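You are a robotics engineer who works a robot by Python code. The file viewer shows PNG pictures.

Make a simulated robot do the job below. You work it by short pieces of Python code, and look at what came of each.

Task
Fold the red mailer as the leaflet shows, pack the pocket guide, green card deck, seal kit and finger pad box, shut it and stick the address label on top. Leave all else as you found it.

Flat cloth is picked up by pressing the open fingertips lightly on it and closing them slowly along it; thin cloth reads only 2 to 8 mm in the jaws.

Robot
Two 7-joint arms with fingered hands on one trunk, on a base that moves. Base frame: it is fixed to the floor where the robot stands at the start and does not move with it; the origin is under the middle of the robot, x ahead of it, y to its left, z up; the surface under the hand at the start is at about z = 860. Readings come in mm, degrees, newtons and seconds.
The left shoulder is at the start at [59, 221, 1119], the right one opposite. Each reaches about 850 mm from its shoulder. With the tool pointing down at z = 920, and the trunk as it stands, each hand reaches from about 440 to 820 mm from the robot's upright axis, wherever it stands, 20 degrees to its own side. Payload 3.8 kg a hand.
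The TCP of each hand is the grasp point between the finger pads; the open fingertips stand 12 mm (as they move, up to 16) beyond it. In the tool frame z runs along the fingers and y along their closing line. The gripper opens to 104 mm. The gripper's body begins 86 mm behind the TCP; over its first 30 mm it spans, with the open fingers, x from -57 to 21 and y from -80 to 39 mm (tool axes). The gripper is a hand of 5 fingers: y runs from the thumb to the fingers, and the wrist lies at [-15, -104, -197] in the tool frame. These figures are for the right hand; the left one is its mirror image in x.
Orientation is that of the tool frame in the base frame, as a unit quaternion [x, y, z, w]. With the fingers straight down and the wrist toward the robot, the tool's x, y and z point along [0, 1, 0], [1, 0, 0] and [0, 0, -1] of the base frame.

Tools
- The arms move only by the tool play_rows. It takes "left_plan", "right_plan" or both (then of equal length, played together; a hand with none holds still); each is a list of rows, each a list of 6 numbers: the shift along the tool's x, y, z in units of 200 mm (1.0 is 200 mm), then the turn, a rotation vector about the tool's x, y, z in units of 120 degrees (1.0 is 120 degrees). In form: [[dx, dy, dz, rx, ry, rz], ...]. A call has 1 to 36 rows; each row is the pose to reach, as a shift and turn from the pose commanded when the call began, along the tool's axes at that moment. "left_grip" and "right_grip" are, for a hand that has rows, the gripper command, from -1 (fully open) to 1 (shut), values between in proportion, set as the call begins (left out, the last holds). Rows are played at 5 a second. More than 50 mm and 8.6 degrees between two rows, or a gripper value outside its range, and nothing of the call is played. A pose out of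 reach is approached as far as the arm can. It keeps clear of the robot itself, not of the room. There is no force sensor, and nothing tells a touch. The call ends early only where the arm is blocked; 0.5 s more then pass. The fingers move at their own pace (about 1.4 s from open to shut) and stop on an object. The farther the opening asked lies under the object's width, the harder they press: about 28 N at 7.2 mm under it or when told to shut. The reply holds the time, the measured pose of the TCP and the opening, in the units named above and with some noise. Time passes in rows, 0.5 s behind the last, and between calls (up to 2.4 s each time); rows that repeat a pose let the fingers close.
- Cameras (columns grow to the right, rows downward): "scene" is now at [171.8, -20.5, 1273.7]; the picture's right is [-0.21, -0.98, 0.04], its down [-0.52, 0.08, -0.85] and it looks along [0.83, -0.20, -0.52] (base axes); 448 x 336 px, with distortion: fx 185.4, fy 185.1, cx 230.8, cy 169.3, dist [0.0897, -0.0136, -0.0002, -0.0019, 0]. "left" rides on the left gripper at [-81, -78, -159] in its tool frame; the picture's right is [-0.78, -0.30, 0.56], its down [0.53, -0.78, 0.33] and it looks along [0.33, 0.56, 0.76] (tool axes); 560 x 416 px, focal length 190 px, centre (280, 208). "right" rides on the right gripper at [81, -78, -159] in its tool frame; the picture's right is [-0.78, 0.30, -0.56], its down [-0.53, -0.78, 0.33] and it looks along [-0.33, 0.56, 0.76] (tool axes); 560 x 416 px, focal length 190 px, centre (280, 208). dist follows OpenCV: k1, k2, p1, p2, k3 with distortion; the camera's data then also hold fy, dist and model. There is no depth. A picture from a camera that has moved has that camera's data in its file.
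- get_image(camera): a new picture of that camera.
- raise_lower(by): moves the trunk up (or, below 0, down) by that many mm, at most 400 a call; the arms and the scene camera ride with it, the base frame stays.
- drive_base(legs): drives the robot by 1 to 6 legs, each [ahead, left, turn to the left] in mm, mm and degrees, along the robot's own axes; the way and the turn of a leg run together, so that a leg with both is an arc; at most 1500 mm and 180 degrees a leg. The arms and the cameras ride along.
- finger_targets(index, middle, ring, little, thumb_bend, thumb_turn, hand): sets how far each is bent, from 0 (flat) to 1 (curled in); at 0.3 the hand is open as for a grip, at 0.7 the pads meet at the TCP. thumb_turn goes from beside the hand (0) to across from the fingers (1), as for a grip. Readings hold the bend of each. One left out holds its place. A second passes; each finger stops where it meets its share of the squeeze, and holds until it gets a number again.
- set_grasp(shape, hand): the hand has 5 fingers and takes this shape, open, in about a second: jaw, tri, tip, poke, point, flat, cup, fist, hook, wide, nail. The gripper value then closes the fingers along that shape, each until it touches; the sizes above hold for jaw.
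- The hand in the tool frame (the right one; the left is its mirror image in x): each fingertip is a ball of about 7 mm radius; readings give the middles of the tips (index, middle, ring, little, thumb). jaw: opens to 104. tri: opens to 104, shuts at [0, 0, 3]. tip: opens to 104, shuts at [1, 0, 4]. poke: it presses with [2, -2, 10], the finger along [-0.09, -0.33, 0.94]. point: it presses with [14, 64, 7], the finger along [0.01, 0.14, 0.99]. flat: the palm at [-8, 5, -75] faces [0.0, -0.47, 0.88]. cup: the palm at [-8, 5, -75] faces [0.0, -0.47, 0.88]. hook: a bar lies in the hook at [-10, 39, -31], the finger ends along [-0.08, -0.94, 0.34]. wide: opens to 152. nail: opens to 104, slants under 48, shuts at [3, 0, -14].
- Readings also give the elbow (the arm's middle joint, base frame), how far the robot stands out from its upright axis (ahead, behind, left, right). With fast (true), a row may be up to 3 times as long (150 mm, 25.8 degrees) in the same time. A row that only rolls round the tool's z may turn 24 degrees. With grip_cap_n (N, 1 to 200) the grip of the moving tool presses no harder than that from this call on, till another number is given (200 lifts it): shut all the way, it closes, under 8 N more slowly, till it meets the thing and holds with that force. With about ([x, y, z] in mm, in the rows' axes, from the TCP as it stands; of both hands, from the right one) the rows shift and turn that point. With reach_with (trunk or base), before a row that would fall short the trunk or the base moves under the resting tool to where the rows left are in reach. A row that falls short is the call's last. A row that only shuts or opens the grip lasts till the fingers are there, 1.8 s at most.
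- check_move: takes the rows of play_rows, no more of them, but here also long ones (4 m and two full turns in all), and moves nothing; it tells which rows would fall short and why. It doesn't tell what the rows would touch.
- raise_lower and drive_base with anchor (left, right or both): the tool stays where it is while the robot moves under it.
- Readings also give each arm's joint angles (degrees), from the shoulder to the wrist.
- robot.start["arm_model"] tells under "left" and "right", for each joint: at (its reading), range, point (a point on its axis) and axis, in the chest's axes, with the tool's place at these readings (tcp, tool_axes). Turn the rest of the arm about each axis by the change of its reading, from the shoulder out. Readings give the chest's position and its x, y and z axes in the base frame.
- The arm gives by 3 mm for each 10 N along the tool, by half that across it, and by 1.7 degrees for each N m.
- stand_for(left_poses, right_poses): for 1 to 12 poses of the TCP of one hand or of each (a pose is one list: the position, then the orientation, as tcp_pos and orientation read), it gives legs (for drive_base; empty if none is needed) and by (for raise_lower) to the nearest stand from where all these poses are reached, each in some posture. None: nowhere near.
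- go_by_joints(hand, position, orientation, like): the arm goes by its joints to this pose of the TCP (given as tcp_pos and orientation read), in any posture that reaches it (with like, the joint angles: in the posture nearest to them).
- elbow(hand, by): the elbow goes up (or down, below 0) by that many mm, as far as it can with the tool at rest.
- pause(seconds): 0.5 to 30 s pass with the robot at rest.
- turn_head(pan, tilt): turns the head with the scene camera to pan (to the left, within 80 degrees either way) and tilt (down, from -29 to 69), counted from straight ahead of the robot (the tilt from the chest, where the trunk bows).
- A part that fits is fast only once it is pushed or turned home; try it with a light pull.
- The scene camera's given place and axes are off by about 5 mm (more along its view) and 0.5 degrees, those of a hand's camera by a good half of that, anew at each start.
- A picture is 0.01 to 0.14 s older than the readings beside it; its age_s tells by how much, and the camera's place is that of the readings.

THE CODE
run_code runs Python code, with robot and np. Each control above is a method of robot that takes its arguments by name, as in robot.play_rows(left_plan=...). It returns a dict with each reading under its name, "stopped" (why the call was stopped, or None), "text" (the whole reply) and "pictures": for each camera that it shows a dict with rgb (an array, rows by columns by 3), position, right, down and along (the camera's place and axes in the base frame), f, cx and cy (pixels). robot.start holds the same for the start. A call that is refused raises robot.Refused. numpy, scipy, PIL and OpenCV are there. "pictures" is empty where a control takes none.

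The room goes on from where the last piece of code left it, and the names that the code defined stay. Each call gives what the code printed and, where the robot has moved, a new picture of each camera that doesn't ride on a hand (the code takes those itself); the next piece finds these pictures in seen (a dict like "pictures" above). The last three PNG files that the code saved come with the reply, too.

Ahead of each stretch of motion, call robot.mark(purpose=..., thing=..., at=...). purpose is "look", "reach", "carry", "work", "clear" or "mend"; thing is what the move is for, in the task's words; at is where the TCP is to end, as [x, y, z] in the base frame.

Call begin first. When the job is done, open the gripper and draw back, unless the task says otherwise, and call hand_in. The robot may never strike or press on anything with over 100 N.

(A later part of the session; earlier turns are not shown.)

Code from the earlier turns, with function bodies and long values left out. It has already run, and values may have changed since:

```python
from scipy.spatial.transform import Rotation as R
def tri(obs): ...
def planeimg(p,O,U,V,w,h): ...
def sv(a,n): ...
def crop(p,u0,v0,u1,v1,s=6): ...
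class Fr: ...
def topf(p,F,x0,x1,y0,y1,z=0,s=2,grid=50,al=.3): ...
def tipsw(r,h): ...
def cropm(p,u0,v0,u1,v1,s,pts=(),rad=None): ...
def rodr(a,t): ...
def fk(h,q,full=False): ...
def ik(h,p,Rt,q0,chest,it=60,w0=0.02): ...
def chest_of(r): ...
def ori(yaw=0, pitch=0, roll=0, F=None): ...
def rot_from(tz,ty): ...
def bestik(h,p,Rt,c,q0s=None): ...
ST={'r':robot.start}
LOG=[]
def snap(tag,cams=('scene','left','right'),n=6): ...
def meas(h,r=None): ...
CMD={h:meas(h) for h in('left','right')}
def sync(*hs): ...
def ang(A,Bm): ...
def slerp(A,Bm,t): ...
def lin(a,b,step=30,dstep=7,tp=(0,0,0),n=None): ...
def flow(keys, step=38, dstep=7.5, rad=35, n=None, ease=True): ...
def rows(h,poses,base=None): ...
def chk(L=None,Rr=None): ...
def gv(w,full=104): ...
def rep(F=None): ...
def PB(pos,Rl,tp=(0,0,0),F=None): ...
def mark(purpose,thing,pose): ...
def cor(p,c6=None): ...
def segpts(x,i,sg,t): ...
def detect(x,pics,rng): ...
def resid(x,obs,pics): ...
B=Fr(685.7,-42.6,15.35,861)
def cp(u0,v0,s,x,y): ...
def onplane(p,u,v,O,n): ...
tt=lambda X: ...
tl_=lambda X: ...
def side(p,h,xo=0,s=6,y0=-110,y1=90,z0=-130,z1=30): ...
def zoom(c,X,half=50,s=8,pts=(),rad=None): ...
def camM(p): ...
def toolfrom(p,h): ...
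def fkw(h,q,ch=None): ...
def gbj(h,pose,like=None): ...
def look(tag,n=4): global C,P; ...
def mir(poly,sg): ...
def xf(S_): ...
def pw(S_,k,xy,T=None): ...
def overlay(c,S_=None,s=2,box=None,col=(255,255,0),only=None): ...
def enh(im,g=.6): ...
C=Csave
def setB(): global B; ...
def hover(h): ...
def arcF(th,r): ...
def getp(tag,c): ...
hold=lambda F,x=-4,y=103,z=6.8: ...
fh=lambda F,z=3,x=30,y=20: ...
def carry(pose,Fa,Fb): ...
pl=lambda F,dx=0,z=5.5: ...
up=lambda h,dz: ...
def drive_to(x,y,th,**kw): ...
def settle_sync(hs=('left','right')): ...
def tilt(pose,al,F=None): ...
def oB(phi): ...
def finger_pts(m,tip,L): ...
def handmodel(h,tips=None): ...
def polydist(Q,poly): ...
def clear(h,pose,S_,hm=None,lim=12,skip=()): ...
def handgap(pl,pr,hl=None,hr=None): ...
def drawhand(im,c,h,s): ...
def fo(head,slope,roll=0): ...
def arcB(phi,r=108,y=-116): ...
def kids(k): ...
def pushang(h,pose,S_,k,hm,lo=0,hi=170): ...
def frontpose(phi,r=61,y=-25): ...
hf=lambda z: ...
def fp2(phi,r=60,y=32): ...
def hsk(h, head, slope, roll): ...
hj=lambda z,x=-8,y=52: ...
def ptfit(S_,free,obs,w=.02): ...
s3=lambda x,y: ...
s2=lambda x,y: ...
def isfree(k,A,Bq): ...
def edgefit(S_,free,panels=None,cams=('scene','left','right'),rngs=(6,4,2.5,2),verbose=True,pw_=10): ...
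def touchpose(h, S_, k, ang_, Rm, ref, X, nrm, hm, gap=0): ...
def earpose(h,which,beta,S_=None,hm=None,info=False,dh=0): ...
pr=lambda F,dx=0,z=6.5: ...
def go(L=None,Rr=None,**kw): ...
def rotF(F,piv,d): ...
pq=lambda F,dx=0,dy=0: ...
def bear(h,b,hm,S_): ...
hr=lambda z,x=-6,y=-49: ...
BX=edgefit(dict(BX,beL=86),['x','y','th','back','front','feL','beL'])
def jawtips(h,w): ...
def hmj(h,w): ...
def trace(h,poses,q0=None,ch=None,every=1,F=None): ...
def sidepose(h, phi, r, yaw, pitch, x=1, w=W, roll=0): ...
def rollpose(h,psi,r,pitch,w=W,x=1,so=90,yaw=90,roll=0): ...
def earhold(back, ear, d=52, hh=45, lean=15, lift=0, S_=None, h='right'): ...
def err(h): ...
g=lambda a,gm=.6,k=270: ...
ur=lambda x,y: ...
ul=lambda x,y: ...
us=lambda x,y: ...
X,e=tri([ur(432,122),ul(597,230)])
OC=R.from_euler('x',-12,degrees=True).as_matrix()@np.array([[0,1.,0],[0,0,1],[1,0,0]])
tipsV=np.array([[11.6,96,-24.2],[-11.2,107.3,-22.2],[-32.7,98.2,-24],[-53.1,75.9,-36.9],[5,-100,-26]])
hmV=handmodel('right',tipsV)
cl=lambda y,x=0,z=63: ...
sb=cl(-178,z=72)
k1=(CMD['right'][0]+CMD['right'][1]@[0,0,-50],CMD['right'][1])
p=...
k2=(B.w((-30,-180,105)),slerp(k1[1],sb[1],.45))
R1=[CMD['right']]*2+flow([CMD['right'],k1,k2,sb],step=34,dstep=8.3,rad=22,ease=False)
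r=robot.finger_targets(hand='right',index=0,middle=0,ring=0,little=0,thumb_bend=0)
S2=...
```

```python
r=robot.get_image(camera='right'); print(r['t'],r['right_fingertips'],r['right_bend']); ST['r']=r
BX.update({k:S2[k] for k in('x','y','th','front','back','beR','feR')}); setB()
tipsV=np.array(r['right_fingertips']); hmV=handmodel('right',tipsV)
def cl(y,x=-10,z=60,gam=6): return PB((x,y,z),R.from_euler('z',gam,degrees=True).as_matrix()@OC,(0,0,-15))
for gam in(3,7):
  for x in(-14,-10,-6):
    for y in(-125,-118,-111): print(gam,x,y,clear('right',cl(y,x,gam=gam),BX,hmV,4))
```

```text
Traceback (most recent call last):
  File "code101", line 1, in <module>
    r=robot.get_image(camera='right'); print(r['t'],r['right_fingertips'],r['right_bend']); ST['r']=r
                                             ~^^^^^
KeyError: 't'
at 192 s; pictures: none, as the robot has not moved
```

```python
print(r.keys())
look('r_span2')
BX.update({k:S2[k] for k in('x','y','th','front','back','beR','feR')}); setB()
tipsV=np.array([[11.6,96,-24.2],[-11.2,107.3,-22.2],[-32.7,98.2,-24],[-53.1,75.9,-36.9],[-2.4,-80.5,-10]]); hmV=handmodel('right',tipsV)
p,Rm=meas('right'); sv(cropm(C['right'],200,130,420,390,4,p+tipsV@Rm.T),'r.png')
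def cl(y,x=-10,z=60,gam=6): return PB((x,y,z),R.from_euler('z',gam,degrees=True).as_matrix()@OC,(0,0,-15))
for gam in(3,7):
  for x in(-14,-10,-6):
    for y in(-125,-118,-111): print(gam,x,y,clear('right',cl(y,x,gam=gam),BX,hmV,4))
```

```text
dict_keys(['stopped', 'text', 'taken', 'pictures'])
3 -14 -125 {'front': ('thumb3', 4), 'back': ('index3', 2), 'feR': ('thumb3', 4), 'beR': ('index3', 0), 'soR': ('little3', 4), 'duR': ('index3', 1)}
3 -14 -118 {'front': ('thumb3', -1), 'back': ('index3', -4), 'lid': ('index3', 3), 'feR': ('thumb3', -1), 'beR': ('index3', -7), 'soR': ('little3', 4), 'duR': ('index3', 0)}
3 -14 -111 {'front': ('thumb3', -4), 'back': ('index3', -4), 'lid': ('index3', -2), 'feR': ('thumb3', -5), 'beR': ('index3', -8), 'soR': ('little3', 4), 'duR': ('index3', -2)}
3 -10 -125 {'front': ('thumb3', 1), 'back': ('index3', 1), 'feR': ('thumb3', 1), 'beR': ('index3', 0), 'soR': ('little3', 4), 'duR': ('index3', 1)}
3 -10 -118 {'front': ('thumb3', -3), 'back': ('index3', -6), 'lid': ('index3', 3), 'feR': ('thumb3', -3), 'beR': ('index3', -6), 'soR': ('little3', 4), 'duR': ('index3', -1)}
3 -10 -111 {'front': ('thumb3', -8), 'back': ('index3', -8), 'lid': ('index3', -4), 'feR': ('thumb3', -6), 'beR': ('index3', -8), 'soR': ('little3', 4), 'duR': ('index3', -3)}
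3 -6 -125 {'front': ('thumb3', -1), 'back': ('index3', 2), 'feR': ('thumb3', -2), 'beR': ('index3', 2), 'soR': ('little3', 4), 'duR': ('index3', 3)}
3 -6 -118 {'front': ('thumb3', -7), 'back': ('index3', -3), 'lid': ('index3', 3), 'feR': ('thumb3', -6), 'beR': ('index3', -3), 'soR': ('little3', 4), 'duR': ('index3', 0)}
3 -6 -111 {'front': ('thumb3', -7), 'back': ('index3', -6), 'lid': ('index3', -2), 'feR': ('thumb3', -8), 'beR': ('index3', -8), 'soR': ('little3', 4), 'duR': ('index3', -2)}
7 -14 -125 {'back': ('index3', -4), 'lid': ('index3', 4), 'beR': ('index3', -7), 'soR': ('little3', 4), 'duR': ('index3', 0)}
7 -14 -118 {'front': ('thumb3', 3), 'back': ('index3', -4), 'lid': ('index3', -2), 'feR': ('thumb3', 3), 'beR': ('index3', -8), 'soR': ('little3', 4), 'duR': ('index3', -1)}
7 -14 -111 {'front': ('thumb3', -3), 'back': ('ring3', -5), 'lid': ('index3', -3), 'feR': ('thumb3', -2), 'beR': ('index2', -8), 'soR': ('little3', 4), 'duR': ('index3', -1)}
7 -10 -125 {'back': ('index3', -6), 'lid': ('index3', 3), 'beR': ('index3', -6), 'soR': ('little3', 4), 'duR': ('index3', -1)}
7 -10 -118 {'front': ('thumb3', -1), 'back': ('index3', -8), 'lid': ('index3', -3), 'feR': ('thumb3', 0), 'beR': ('index3', -8), 'soR': ('little3', 4), 'duR': ('index3', -3)}
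7 -10 -111 {'front': ('thumb3', -5), 'back': ('index3', -8), 'lid': ('index3', -5), 'feR': ('thumb3', -5), 'beR': ('index2', -8), 'soR': ('little3', 4), 'duR': ('index3', -2)}
7 -6 -125 {'back': ('index3', -3), 'lid': ('index3', 3), 'feR': ('thumb3', 3), 'beR': ('index3', -3), 'soR': ('little3', 4), 'duR': ('index3', 0)}
7 -6 -118 {'front': ('thumb3', -3), 'back': ('index3', -6), 'lid': ('index3', -2), 'feR': ('thumb3', -3), 'beR': ('index3', -8), 'soR': ('little3', 4), 'duR': ('index3', -2)}
7 -6 -111 {'front': ('thumb3', -7), 'back': ('index3', -7), 'lid': ('index3', -4), 'feR': ('thumb3', -6), 'beR': ('index2', -8), 'soR': ('little3', 4), 'duR': ('index3', -3)}
at 192 s; pictures: r.png
```

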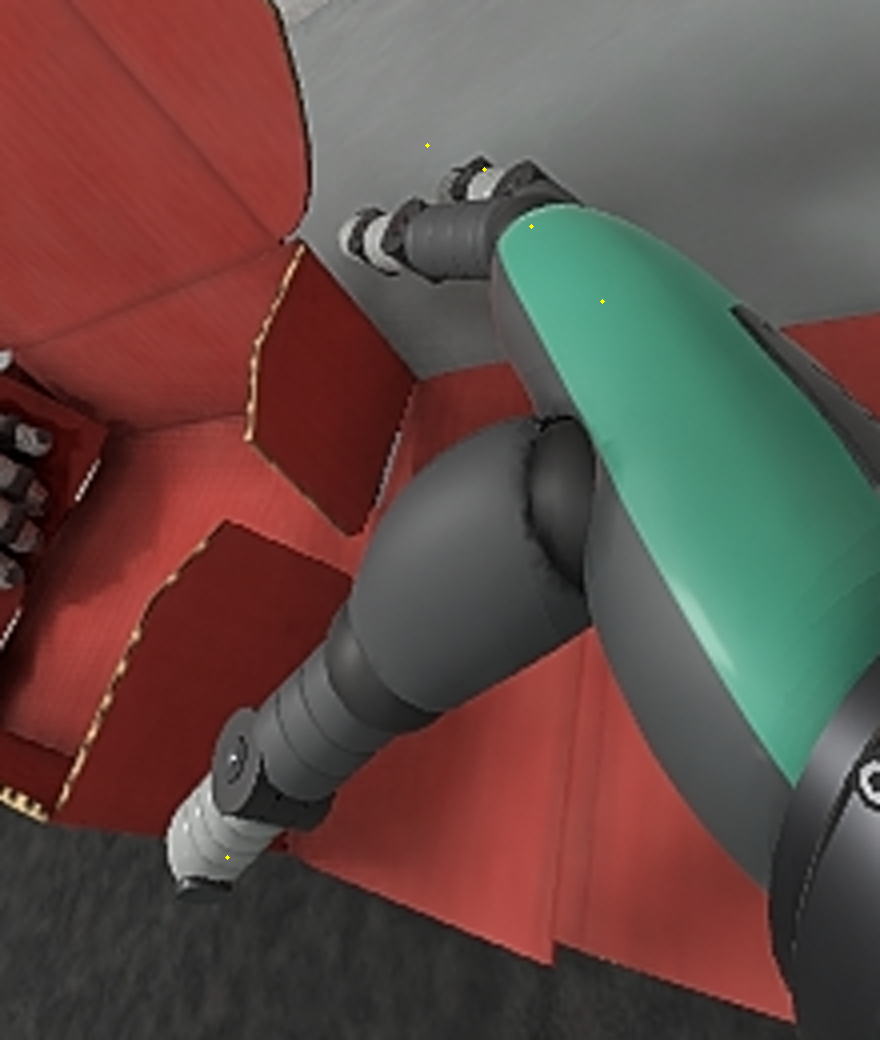

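```python
def cp(xc,yc,gam,z=72.5): return PB((xc,yc,z),R.from_euler('z',gam,degrees=True).as_matrix()@OC,(11.6,87,-22.5))
ks=[(cp(92,-135,9),83.4,82.8),(cp(88,-120,9),83.4,82.8),(cp(84,-119.5,8.5),86,82.8),(cp(79.5,-119.5,7),89.5,82.8),(cp(79,-119.5,5),90,85),(cp(79,-119.5,3.5),90,89)]
for p,b,f in ks: print(B.l(p[0]).round(1),'thumb',B.l(p[0]+p[1]@tipsV[4]).round(1),clear('right',p,dict(BX,back=b,front=f),hmV,6))
print(B.l(CMD['right'][0]))
```

```text
[   3.  -129.3   56.5] thumb [ -74.9 -152.    56.2] {'soR': ('little3', 6), 'table': ('little3', 5)}
[  -1.  -114.3   56.5] thumb [ -78.9 -137.    56.2] {'back': ('index3', 2), 'beR': ('index3', 2), 'soR': ('little3', 4), 'duR': ('index2', 3), 'table': ('little3', 5)}
[  -4.9 -113.    56.5] thumb [ -83.  -135.    56.2] {'back': ('index3', 2), 'beR': ('index3', 1), 'soR': ('little3', 3), 'duR': ('index2', 3), 'table': ('little3', 5)}
[  -9.2 -110.7   56.5] thumb [ -87.9 -130.7   56.2] {'front': ('thumb3', 5), 'back': ('index3', 1), 'feR': ('thumb3', 4), 'beR': ('index3', 1), 'soR': ('little3', 3), 'duR': ('index2', 3), 'table': ('little3', 5)}
[  -9.4 -107.6   56.5] thumb [ -88.7 -124.8   56.2] {'front': ('thumb3', 1), 'back': ('index3', 2), 'feR': ('thumb3', 1), 'beR': ('index3', 1), 'soR': ('little3', 3), 'duR': ('index2', 3), 'table': ('little3', 5)}
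[  -9.  -105.3   56.5] thumb [ -88.8 -120.4   56.2] {'front': ('thumb3', 1), 'back': ('index3', 2), 'feR': ('thumb3', 1), 'beR': ('index3', 1), 'soR': ('little3', 3), 'duR': ('index2', 3), 'table': ('little3', 5)}
[  -1.  -155.3   66.8]
at 192 s; pictures: none, as the robot has not moved
```

```python
p0=cp(92,-138,9)
mark('work','front and back walls of the mailer',cp(78,-117.5,3.5))
r=go(None,lin(CMD['right'],p0,n=3),quiet=True); print(r['right_bend'],r['right_fingertips'])
if max(r['right_bend'][:3])<.03:
    r=go(None,[cp(90,-126,9),cp(88,-118.5,9),cp(83,-118,8.5),cp(78.5,-117.5,7),cp(78,-117.5,5),cp(78,-117.5,3.5)])
look('r_clamp')
S2=edgefit(dict(BX,back=89,front=88),['x','y','th','front','back','beR','feR'],panels=['base','front','back','lid','tuck','soR','siR','duL','duR','feR','beR'])
sv(overlay('right',S2,3,(130,60,480,380)),'r.png'); sv(overlay('scene',S2,5,(120,30,340,240)),'s.png')
```

```text
[0.09, 0.0, 0.0, 0.01, 0.04, 1.0] [[9.6, 85.8, -13.5], [-11.2, 106.3, -20.3], [-33.5, 97.4, -24.6], [-53.2, 75.0, -35.9], [-2.4, -78.3, -8.0]]
fit {'x': 509.1, 'y': 72.8, 'th': -4.4, 'front': 82.8, 'back': 83.1, 'beR': 90.0, 'feR': 88.6} n 352 med 0.31 {'front': 59, 'back': 11, 'feR': 26, 'beR': 37}
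at 193 s; pictures: scene, r.png, s.png
```

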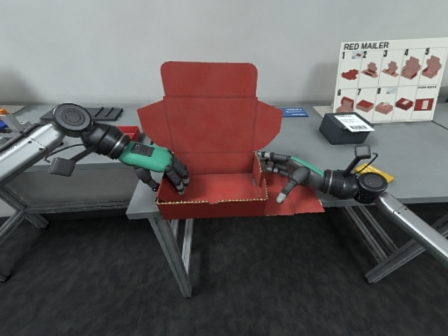

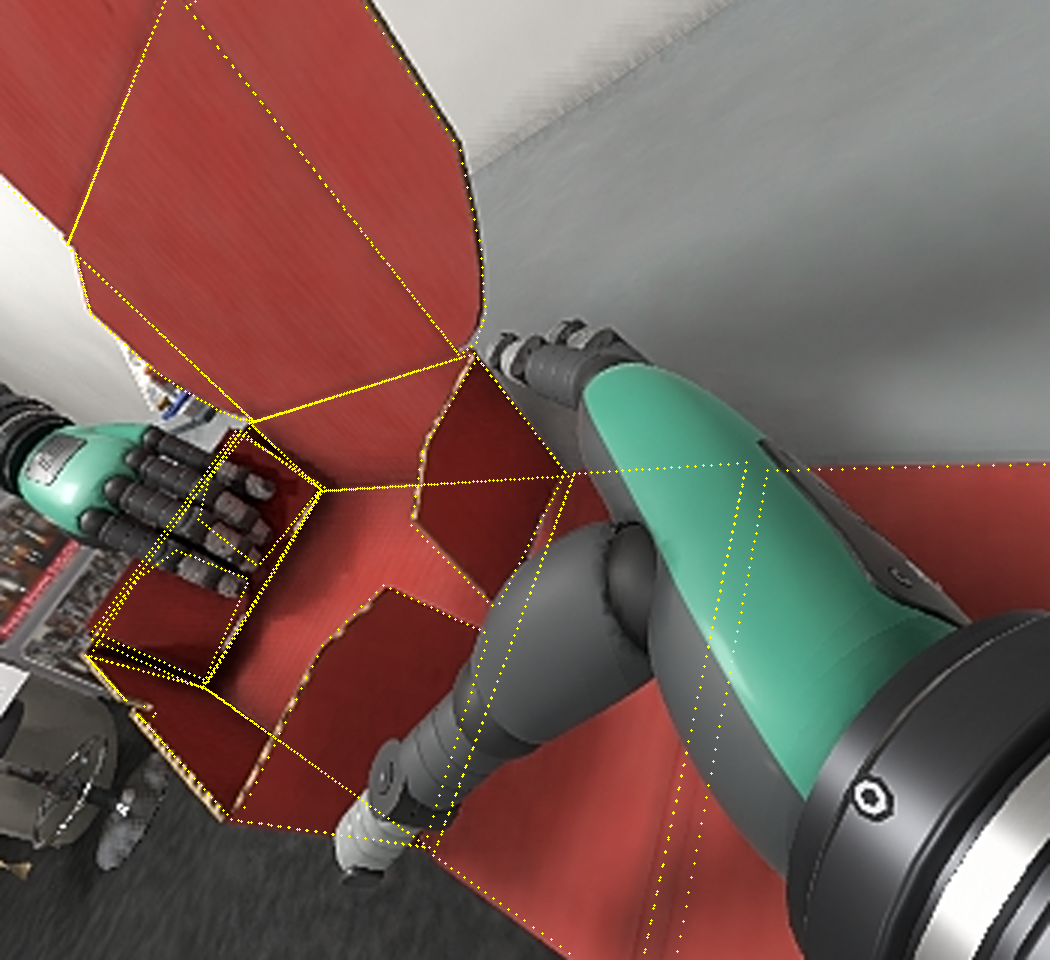

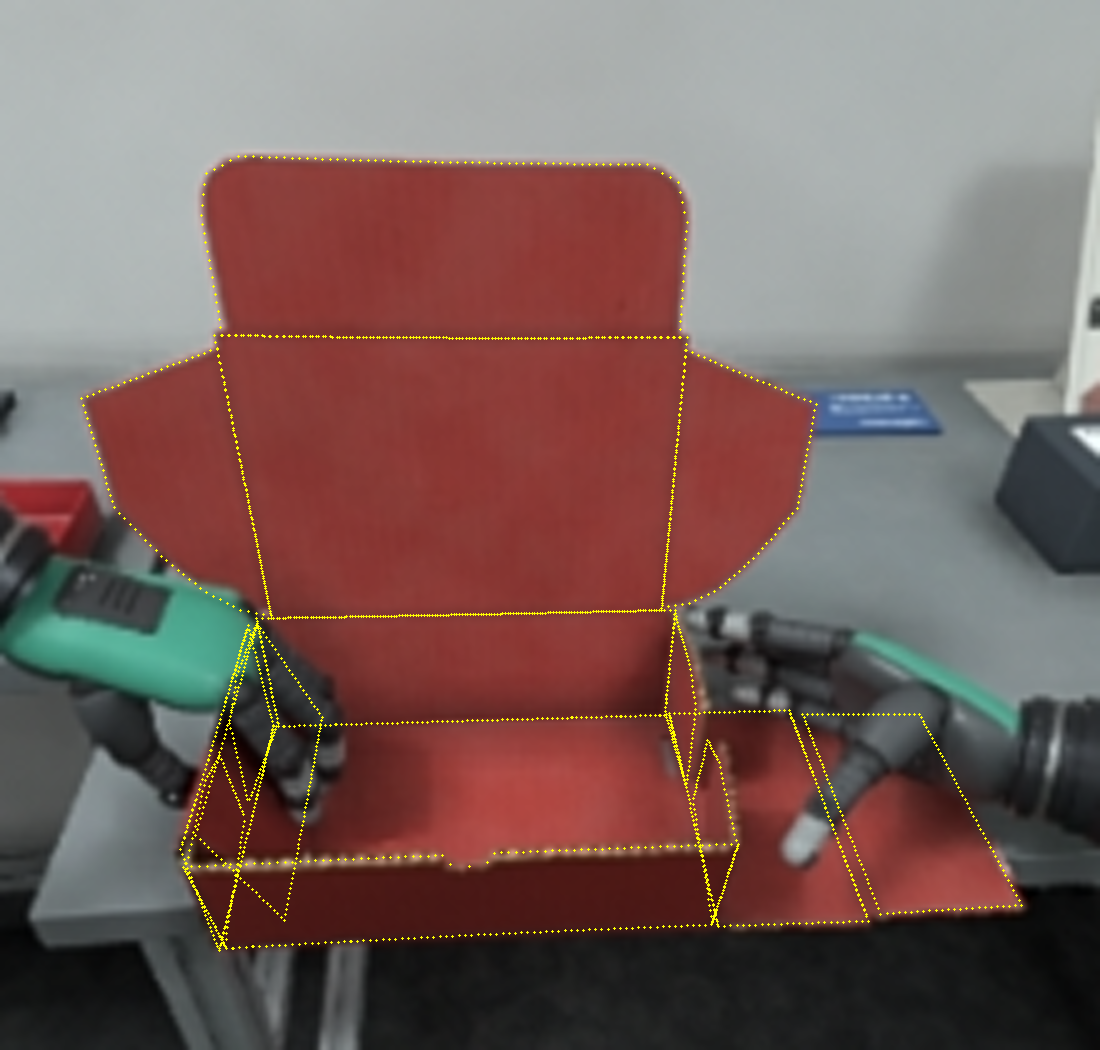

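```python
r=robot.pause(seconds=.9); ST['r']=r; print(r['right_bend'],r['right_fingertips'])
tipsV=np.array(r['right_fingertips']); hmV=handmodel('right',tipsV)
if r['right_bend'][0]<.03:
    r=go(None,[cp(90,-126,9),cp(88,-118.5,9),cp(83,-118,8.5),cp(78.5,-117.5,7),cp(77.5,-117.5,5.2),cp(77.5,-117.5,4)])
look('r_clamp')
S2=edgefit(dict(BX,back=89,front=88),['x','y','th','front','back','beR','feR'],panels=['base','front','back','lid','tuck','soR','siR','duL','duR','feR','beR'])
sv(overlay('right',S2,3,(130,60,480,380)),'r.png'); sv(overlay('scene',S2,5,(120,30,340,240)),'s.png')
```

```text
[0.0, 0.0, 0.0, 0.01, 0.04, 1.0] [[11.7, 95.7, -23.9], [-11.2, 106.3, -20.3], [-33.5, 97.4, -24.6], [-53.2, 75.0, -35.9], [-2.4, -78.3, -8.0]]
left tcp [-11.7 117.2  32.3] err [ 0.9  0.7 -0.7] ang 0.3 w 35.8 q [ 60  45 -44  96 100 -79 -53] el [-272.  410.  135.]
    tips [[-18.3, 79.8, 32.1], [0.7, 81.9, 30.7], [17.6, 82.9, 33.7], [41.7, 80.2, 48.8], [-12.0, 131.5, 27.8]] bend [0.46, 0.48, 0.48, 0.44, 0.65, 1.0]
right tcp [ -12.6 -104.7   57. ] err [-1.9 -0.7  0.5] ang 0.3 w 159.4 q [ 17  52 -20 112 113 -31  20] el [-401. -450.   73.]
    tips [[86.1, -119.7, 73.6], [95.1, -118.9, 50.4], [86.9, -128.4, 29.5], [65.7, -145.2, 12.5], [-86.8, -119.9, 48.7]] bend [0.0, 0.0, 0.0, 0.01, 0.1, 1.0]
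t 195.6 stopped None chest [16.9, 105.1, 1123.7]
fit {'x': 504.4, 'y': 75.0, 'th': -7.3, 'front': 88.3, 'back': 82.7, 'beR': 87.5, 'feR': 192.4} n 308 med 0.21 {'front': 50, 'back': 8, 'feR': 14, 'beR': 34}
at 196 s; pictures: scene, r.png, s.png
```

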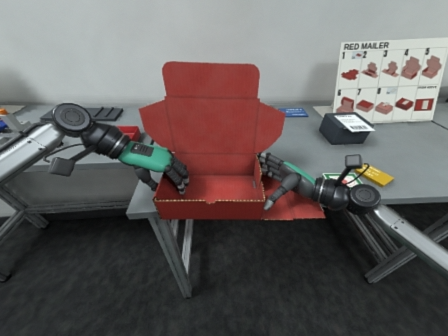

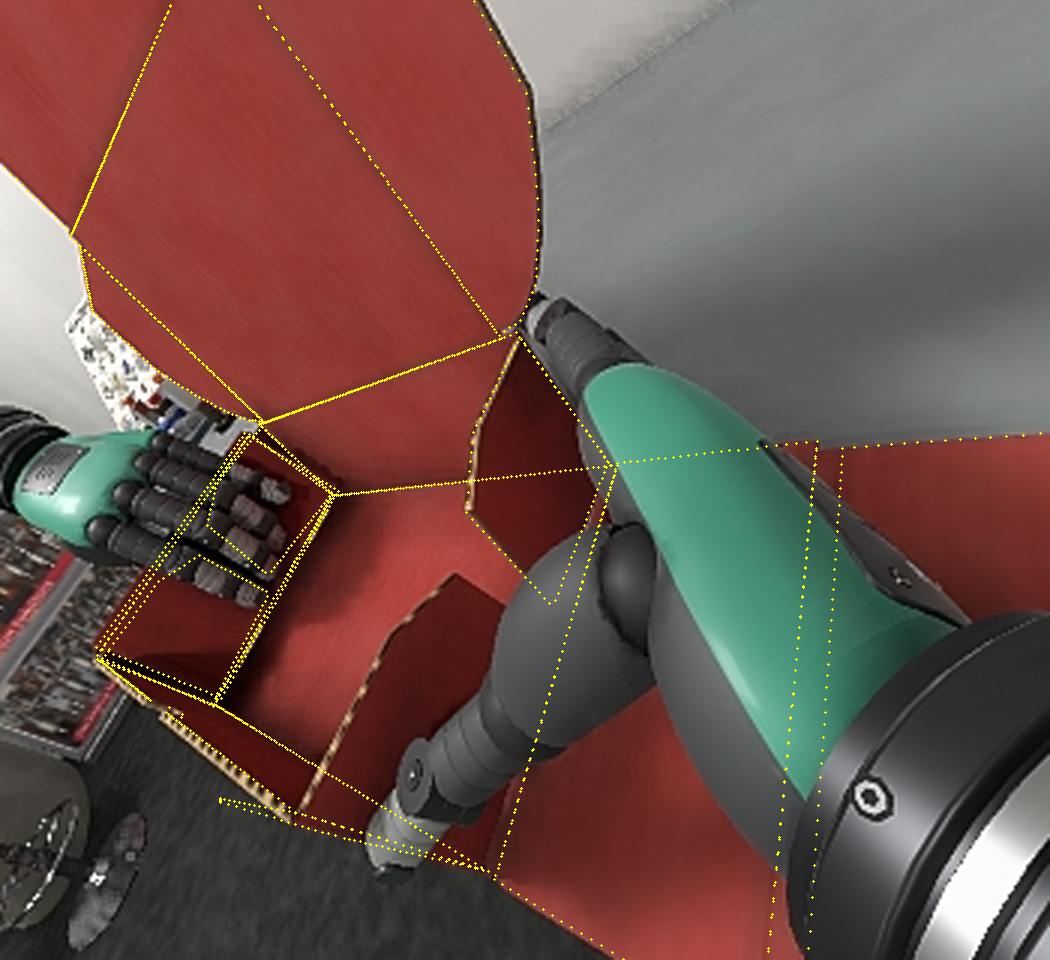

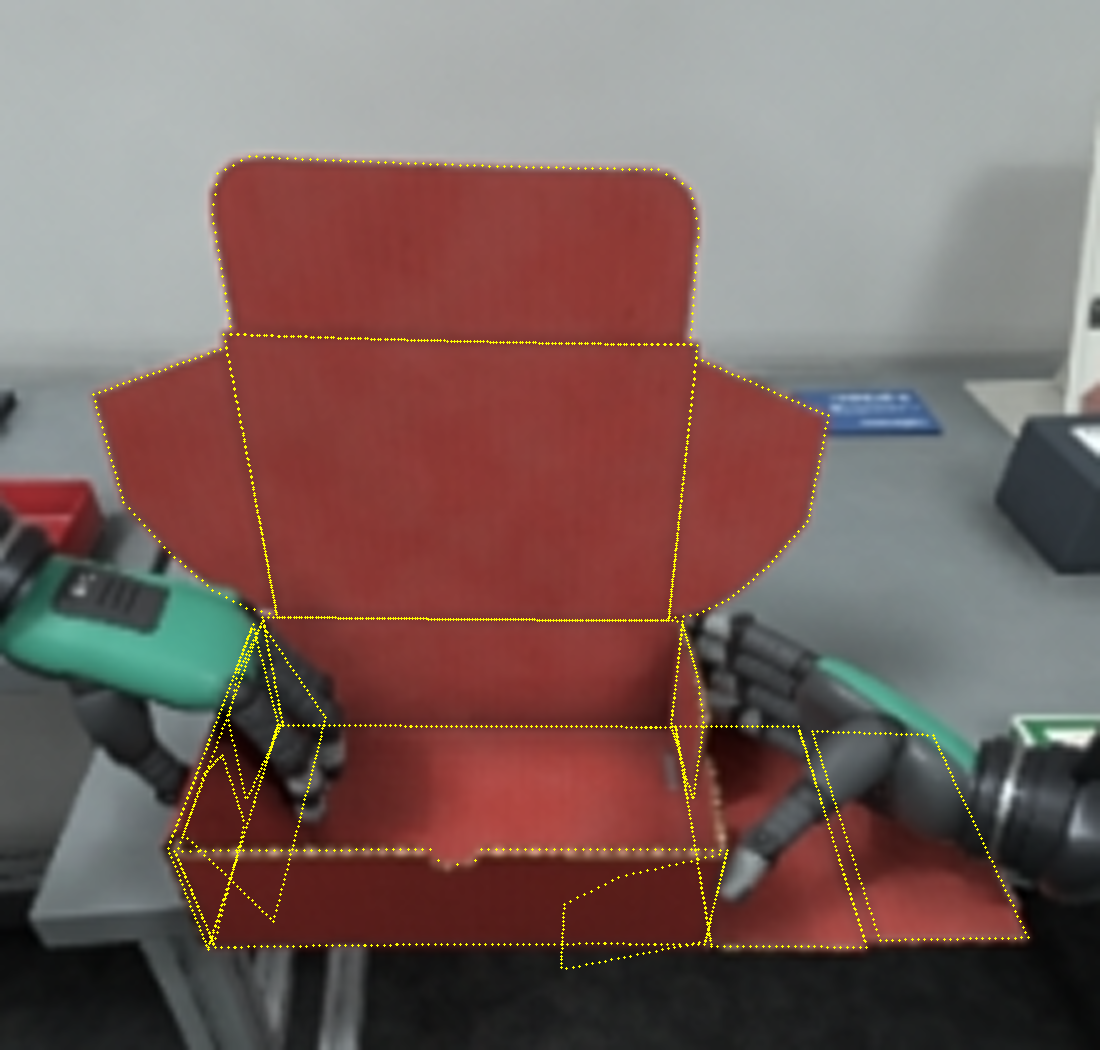

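```python
r=robot.finger_targets(hand='right',index=.09,middle=.1,ring=.06); ST['r']=r; rep(); print(r['right_fingertips'])
look('r_clamp2')
PN=['base','front','back','lid','tuck','soR','siR','duL','duR','beR']
S2=edgefit(dict(S2,back=87,front=88,feR=92),['x','y','th','front','back','beR'],panels=PN)
sv(overlay('right',S2,3,(130,60,480,380)),'r.png'); sv(overlay('scene',S2,5,(120,30,340,240)),'s.png')
```

```text
left tcp [-12.1 117.2  32.4] err [ 0.5  0.6 -0.6] ang 0.3 w 35.8 q [ 60  45 -44  96 100 -79 -53] el [-272.  410.  135.]
    tips [[-19.0, 83.6, 30.9], [0.1, 84.0, 31.9], [16.6, 82.1, 34.3], [41.3, 80.0, 48.9], [-13.4, 132.2, 27.6]] bend [0.48, 0.49, 0.48, 0.44, 0.64, 1.0]
right tcp [ -12.4 -104.7   57. ] err [-1.7 -0.7  0.5] ang 0.2 w 153.5 q [ 17  52 -20 112 113 -30  20] el [-397. -450.   74.]
    tips [[79.1, -113.3, 71.8], [80.6, -107.7, 47.8], [79.7, -121.4, 29.2], [65.7, -145.4, 12.3], [-87.2, -118.0, 52.3]] bend [0.04, 0.1, 0.06, 0.01, 0.05, 1.0]
t 197.0 stopped None chest [16.8, 105.0, 1123.7]
[[11.4, 90.7, -17.6], [-11.0, 92.5, -7.3], [-32.0, 90.7, -16.8], [-53.2, 75.0, -35.9], [-6.2, -75.6, -6.9]]
fit {'x': 501.8, 'y': 77.8, 'th': -8.1, 'front': 88.4, 'back': 86.2, 'beR': 83.3} n 241 med 0.42 {'front': 69, 'back': 10, 'beR': 30}
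at 198 s; pictures: scene, r.png, s.png
```

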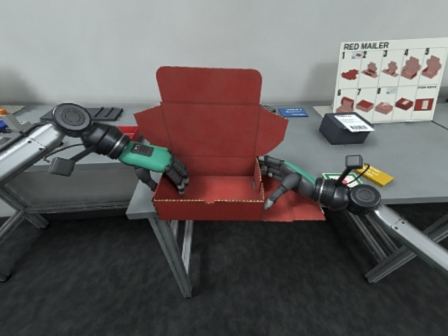

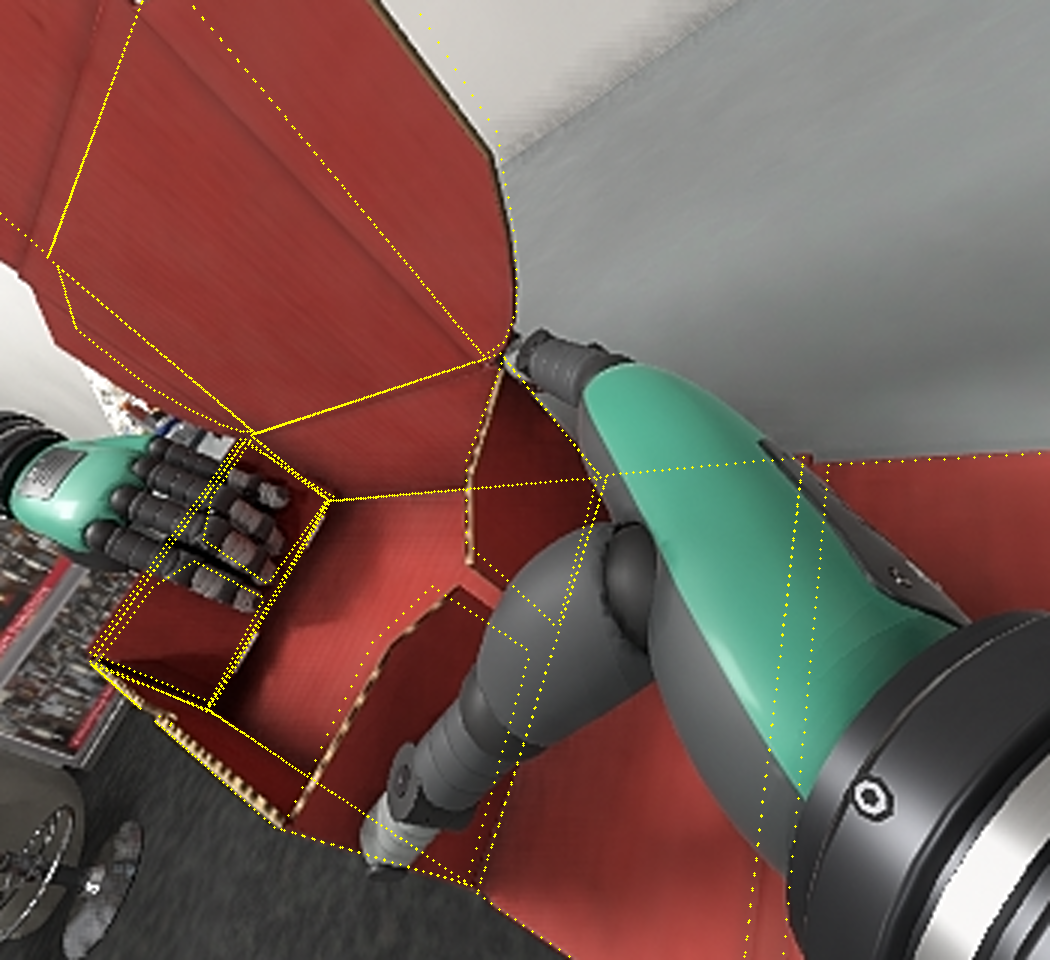

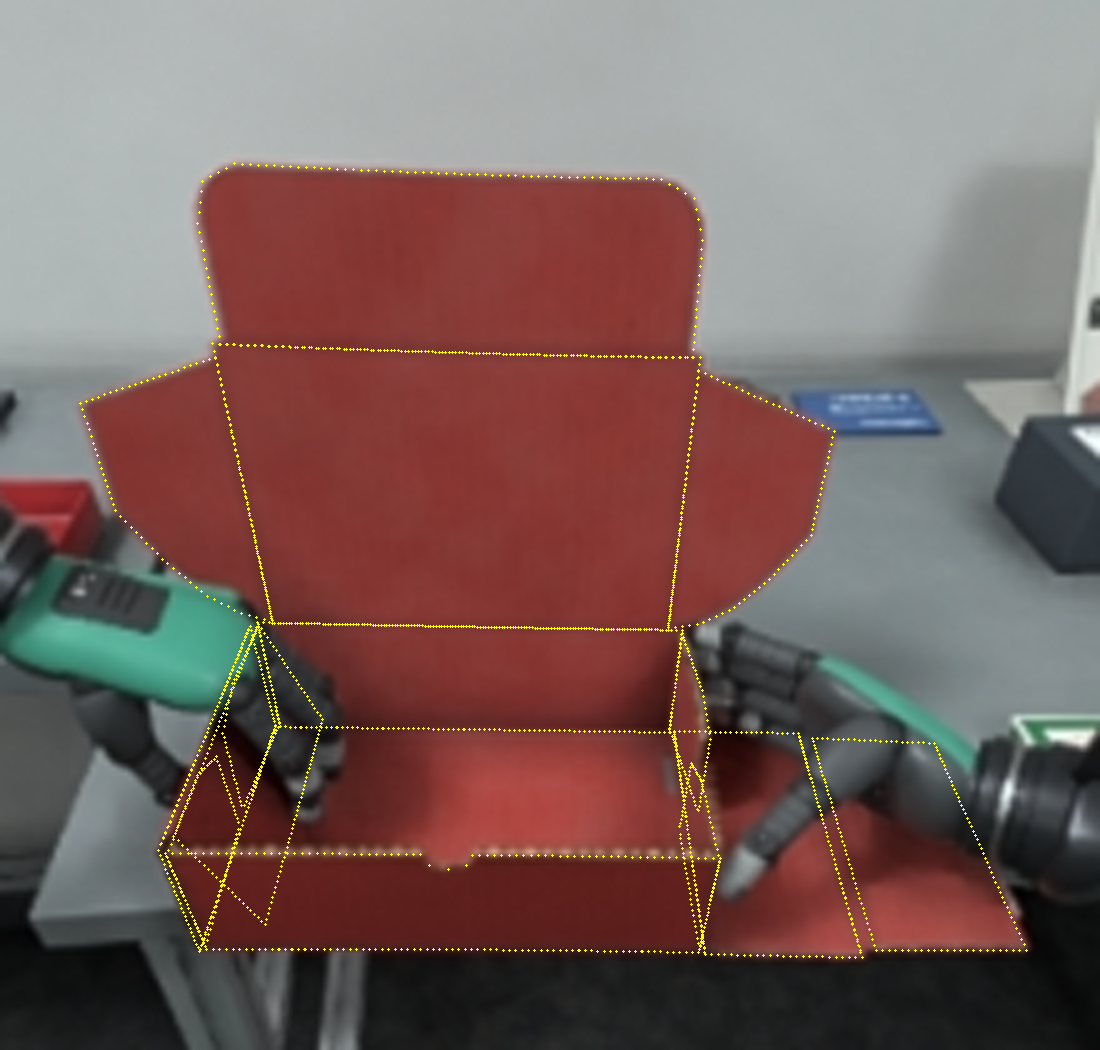

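```python
look('r_clamp3')
S2=edgefit(dict(S2,back=88.5),['x','y','th','front','back','beR'],panels=PN)
BX.update({k:S2[k] for k in('x','y','th','front','back','beR')}); BX['feR']=90; setB()
p,Rm=CMD['left']; thumb=np.array(ST['r']['left_fingertips'][4]); Xt=p+Rm@thumb; print('thumb',B.l(Xt),B.l(p))
Rn=B.R@ori(-90,8,0); pf=(Xt-Rn@thumb,Rn); print(B.l(pf[0]))
mark('work','left inner panel of the mailer',pf)
r=go(lin(CMD['left'],pf,n=2),quiet=True)
r=robot.finger_targets(hand='left',index=.8,middle=.8,ring=.8); ST['r']=r; rep()
look('l_pinch3')
sv(crop(C['right'],140,170,280,320,7),'r.png'); sv(crop(C['left'],170,100,420,350,4),'l.png');sv(crop(C['scene'],120,120,280,240,7),'s.png')
```

```text
fit {'x': 501.9, 'y': 76.2, 'th': -8.0, 'front': 87.9, 'back': 91.3, 'beR': 86.7} n 313 med 0.30 {'front': 67, 'back': 9, 'beR': 25}
thumb [-14.3 128.4  28.2] [-12.  113.4  33. ]
[-13.  113.3  33. ]
left tcp [-12.5 113.4  33.5] err [0.4 0.1 0.5] ang 0.4 w 9.4 q [ 61  44 -44  94 101 -82 -56] el [-283.  389.  138.]
    tips [[-18.6, 111.9, 34.8], [-1.3, 94.3, 31.7], [15.0, 112.0, 42.4], [40.9, 76.3, 49.9], [-12.3, 133.8, 26.5]] bend [0.73, 0.61, 0.74, 0.44, 0.63, 1.0]
right tcp [   1.3 -108.2   56.9] err [-2.3 -1.6  0.4] ang 0.2 w 150.2 q [ 17  52 -20 112 112 -30  20] el [-361. -475.   74.]
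    tips [[88.3, -108.3, 69.3], [94.2, -105.5, 47.8], [94.3, -119.3, 29.2], [81.7, -144.1, 12.4], [-75.1, -126.6, 56.3]] bend [0.09, 0.1, 0.06, 0.01, 0.06, 1.0]
t 200.7 stopped None chest [17.0, 104.8, 1123.7]
at 201 s; pictures: scene, r.png, l.png, s.png
```

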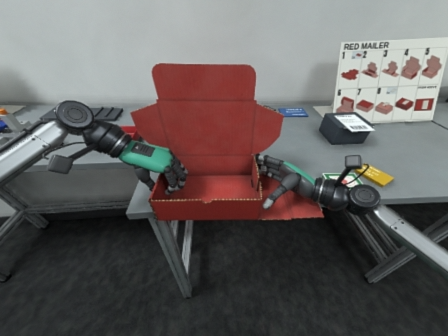

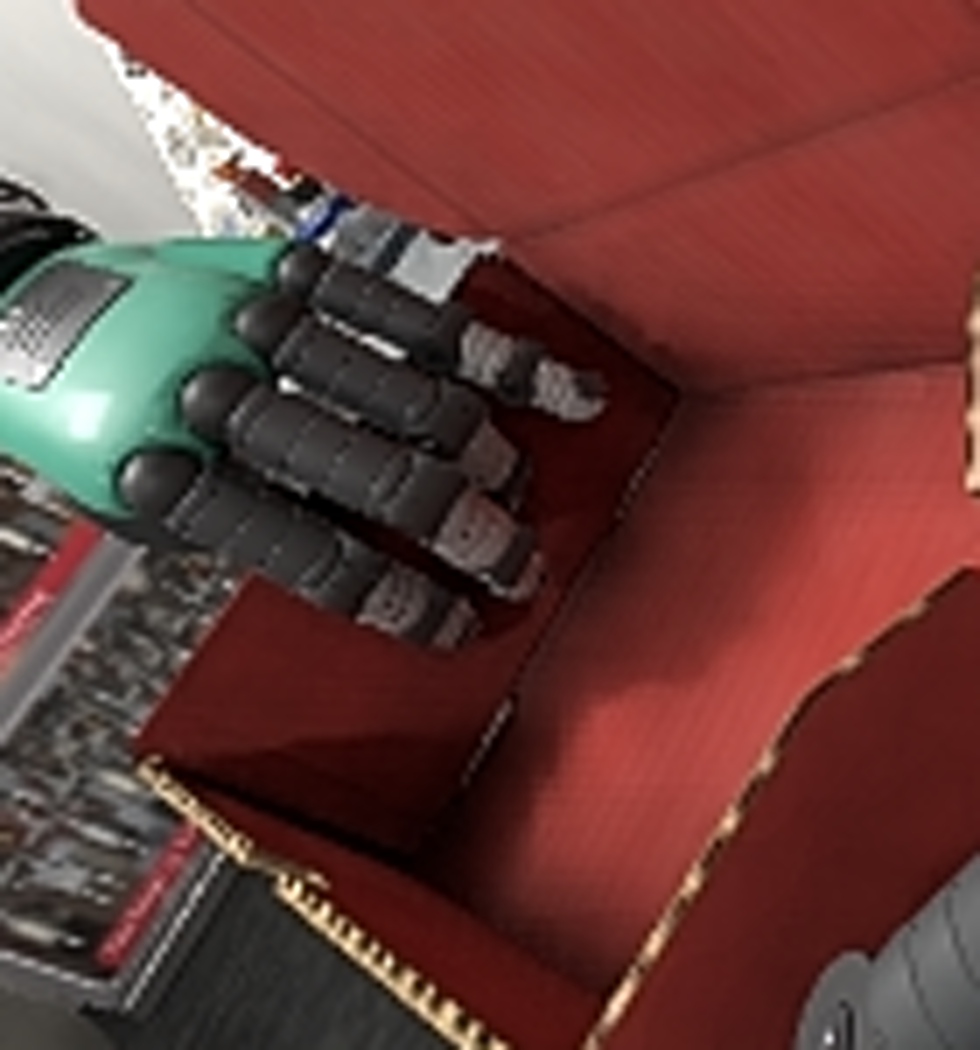

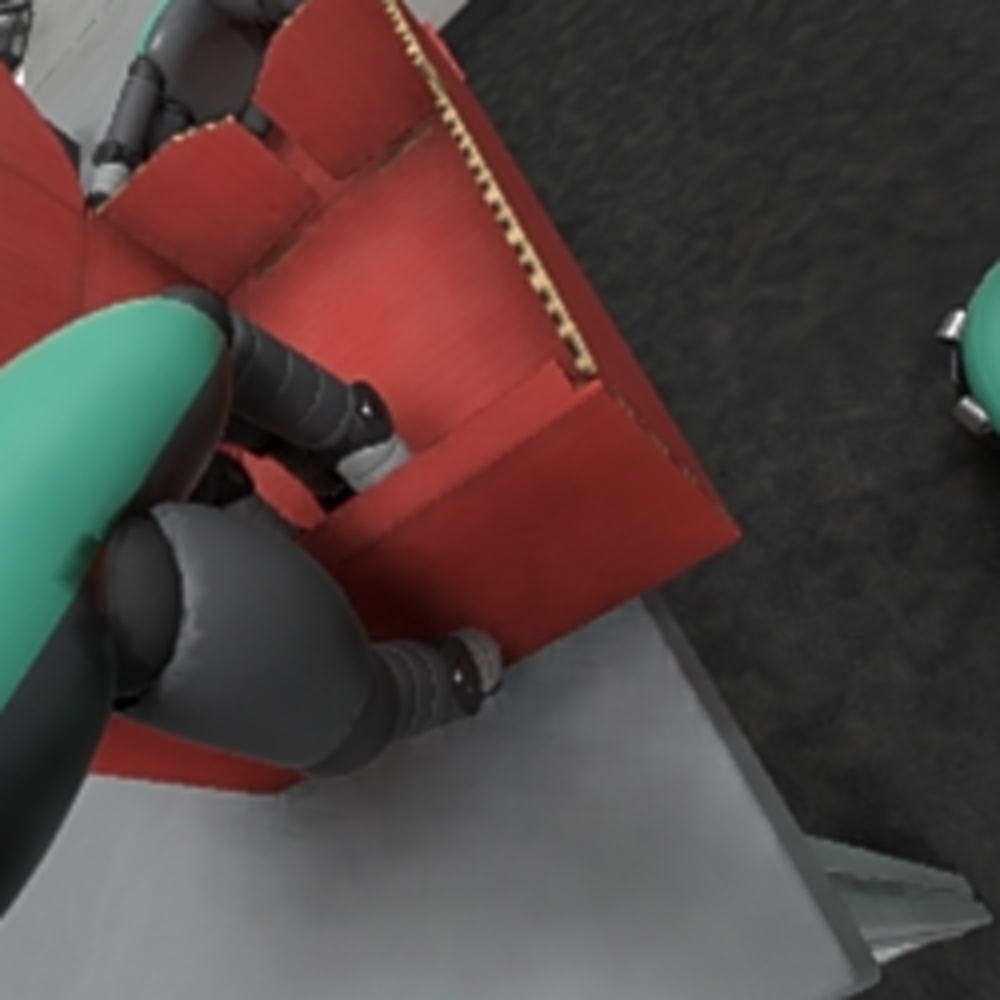

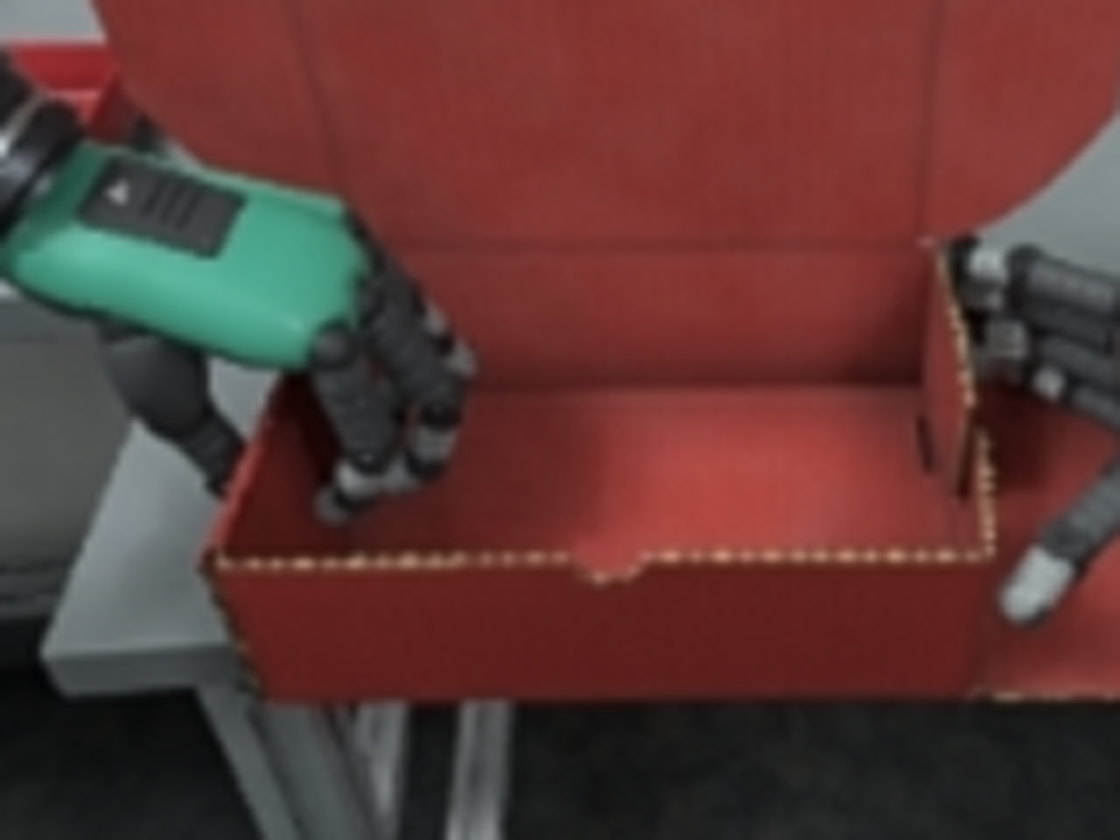

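```python
lift=(CMD['left'][0]+B.d([0,-4,70]),CMD['left'][1])
mark('clear','left side wall of the mailer',lift)
r=go([CMD['left']]*3+flow([CMD['left'],lift],step=30),lg=gv(64))
look('l_done')
S2=edgefit(dict(BX,y=BX['y']+4,soL=90,stL=90,siL=90,front=89,back=90,feL=90,beL=90),['x','y','th','front','back','soL'])
sv(np.hstack([g(crop(C['right'],140,170,280,320,6)),overlay('right',S2,6,(140,170,280,320),only=['base','siL','front'])]),'r.png'); sv(crop(C['left'],170,100,420,350,4),'l.png');sv(crop(C['scene'],120,120,280,240,7),'s.png')
```

```text
left tcp [-14.8 110.2 101.1] err [-1.9  0.9 -1.9] ang 0.4 w 63.9 q [ 68  43 -42  95 103 -87 -50] el [-268.  385.  156.]
    tips [[-21.0, 69.8, 102.4], [-3.7, 71.1, 103.2], [13.2, 71.2, 106.7], [27.5, 71.7, 118.8], [-15.6, 149.8, 92.3]] bend [0.46, 0.45, 0.45, 0.45, 0.46, 0.99]
right tcp [   1.4 -108.4   56.9] err [-2.1 -1.8  0.4] ang 0.2 w 147.1 q [ 17  52 -20 112 112 -30  20] el [-361. -475.   74.]
    tips [[86.4, -107.0, 69.0], [94.4, -105.6, 47.7], [94.4, -119.3, 29.1], [81.8, -144.2, 12.2], [-74.9, -126.9, 56.3]] bend [0.1, 0.1, 0.06, 0.01, 0.07, 1.0]
t 203.8 stopped None chest [17.0, 104.8, 1123.7]
fit {'x': 495.7, 'y': 86.3, 'th': -6.6, 'front': 90.4, 'back': 86.6, 'soL': 79.2} n 377 med 0.39 {'front': 39, 'back': 10, 'soL': 42}
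at 204 s; pictures: scene, r.png, l.png, s.png
```

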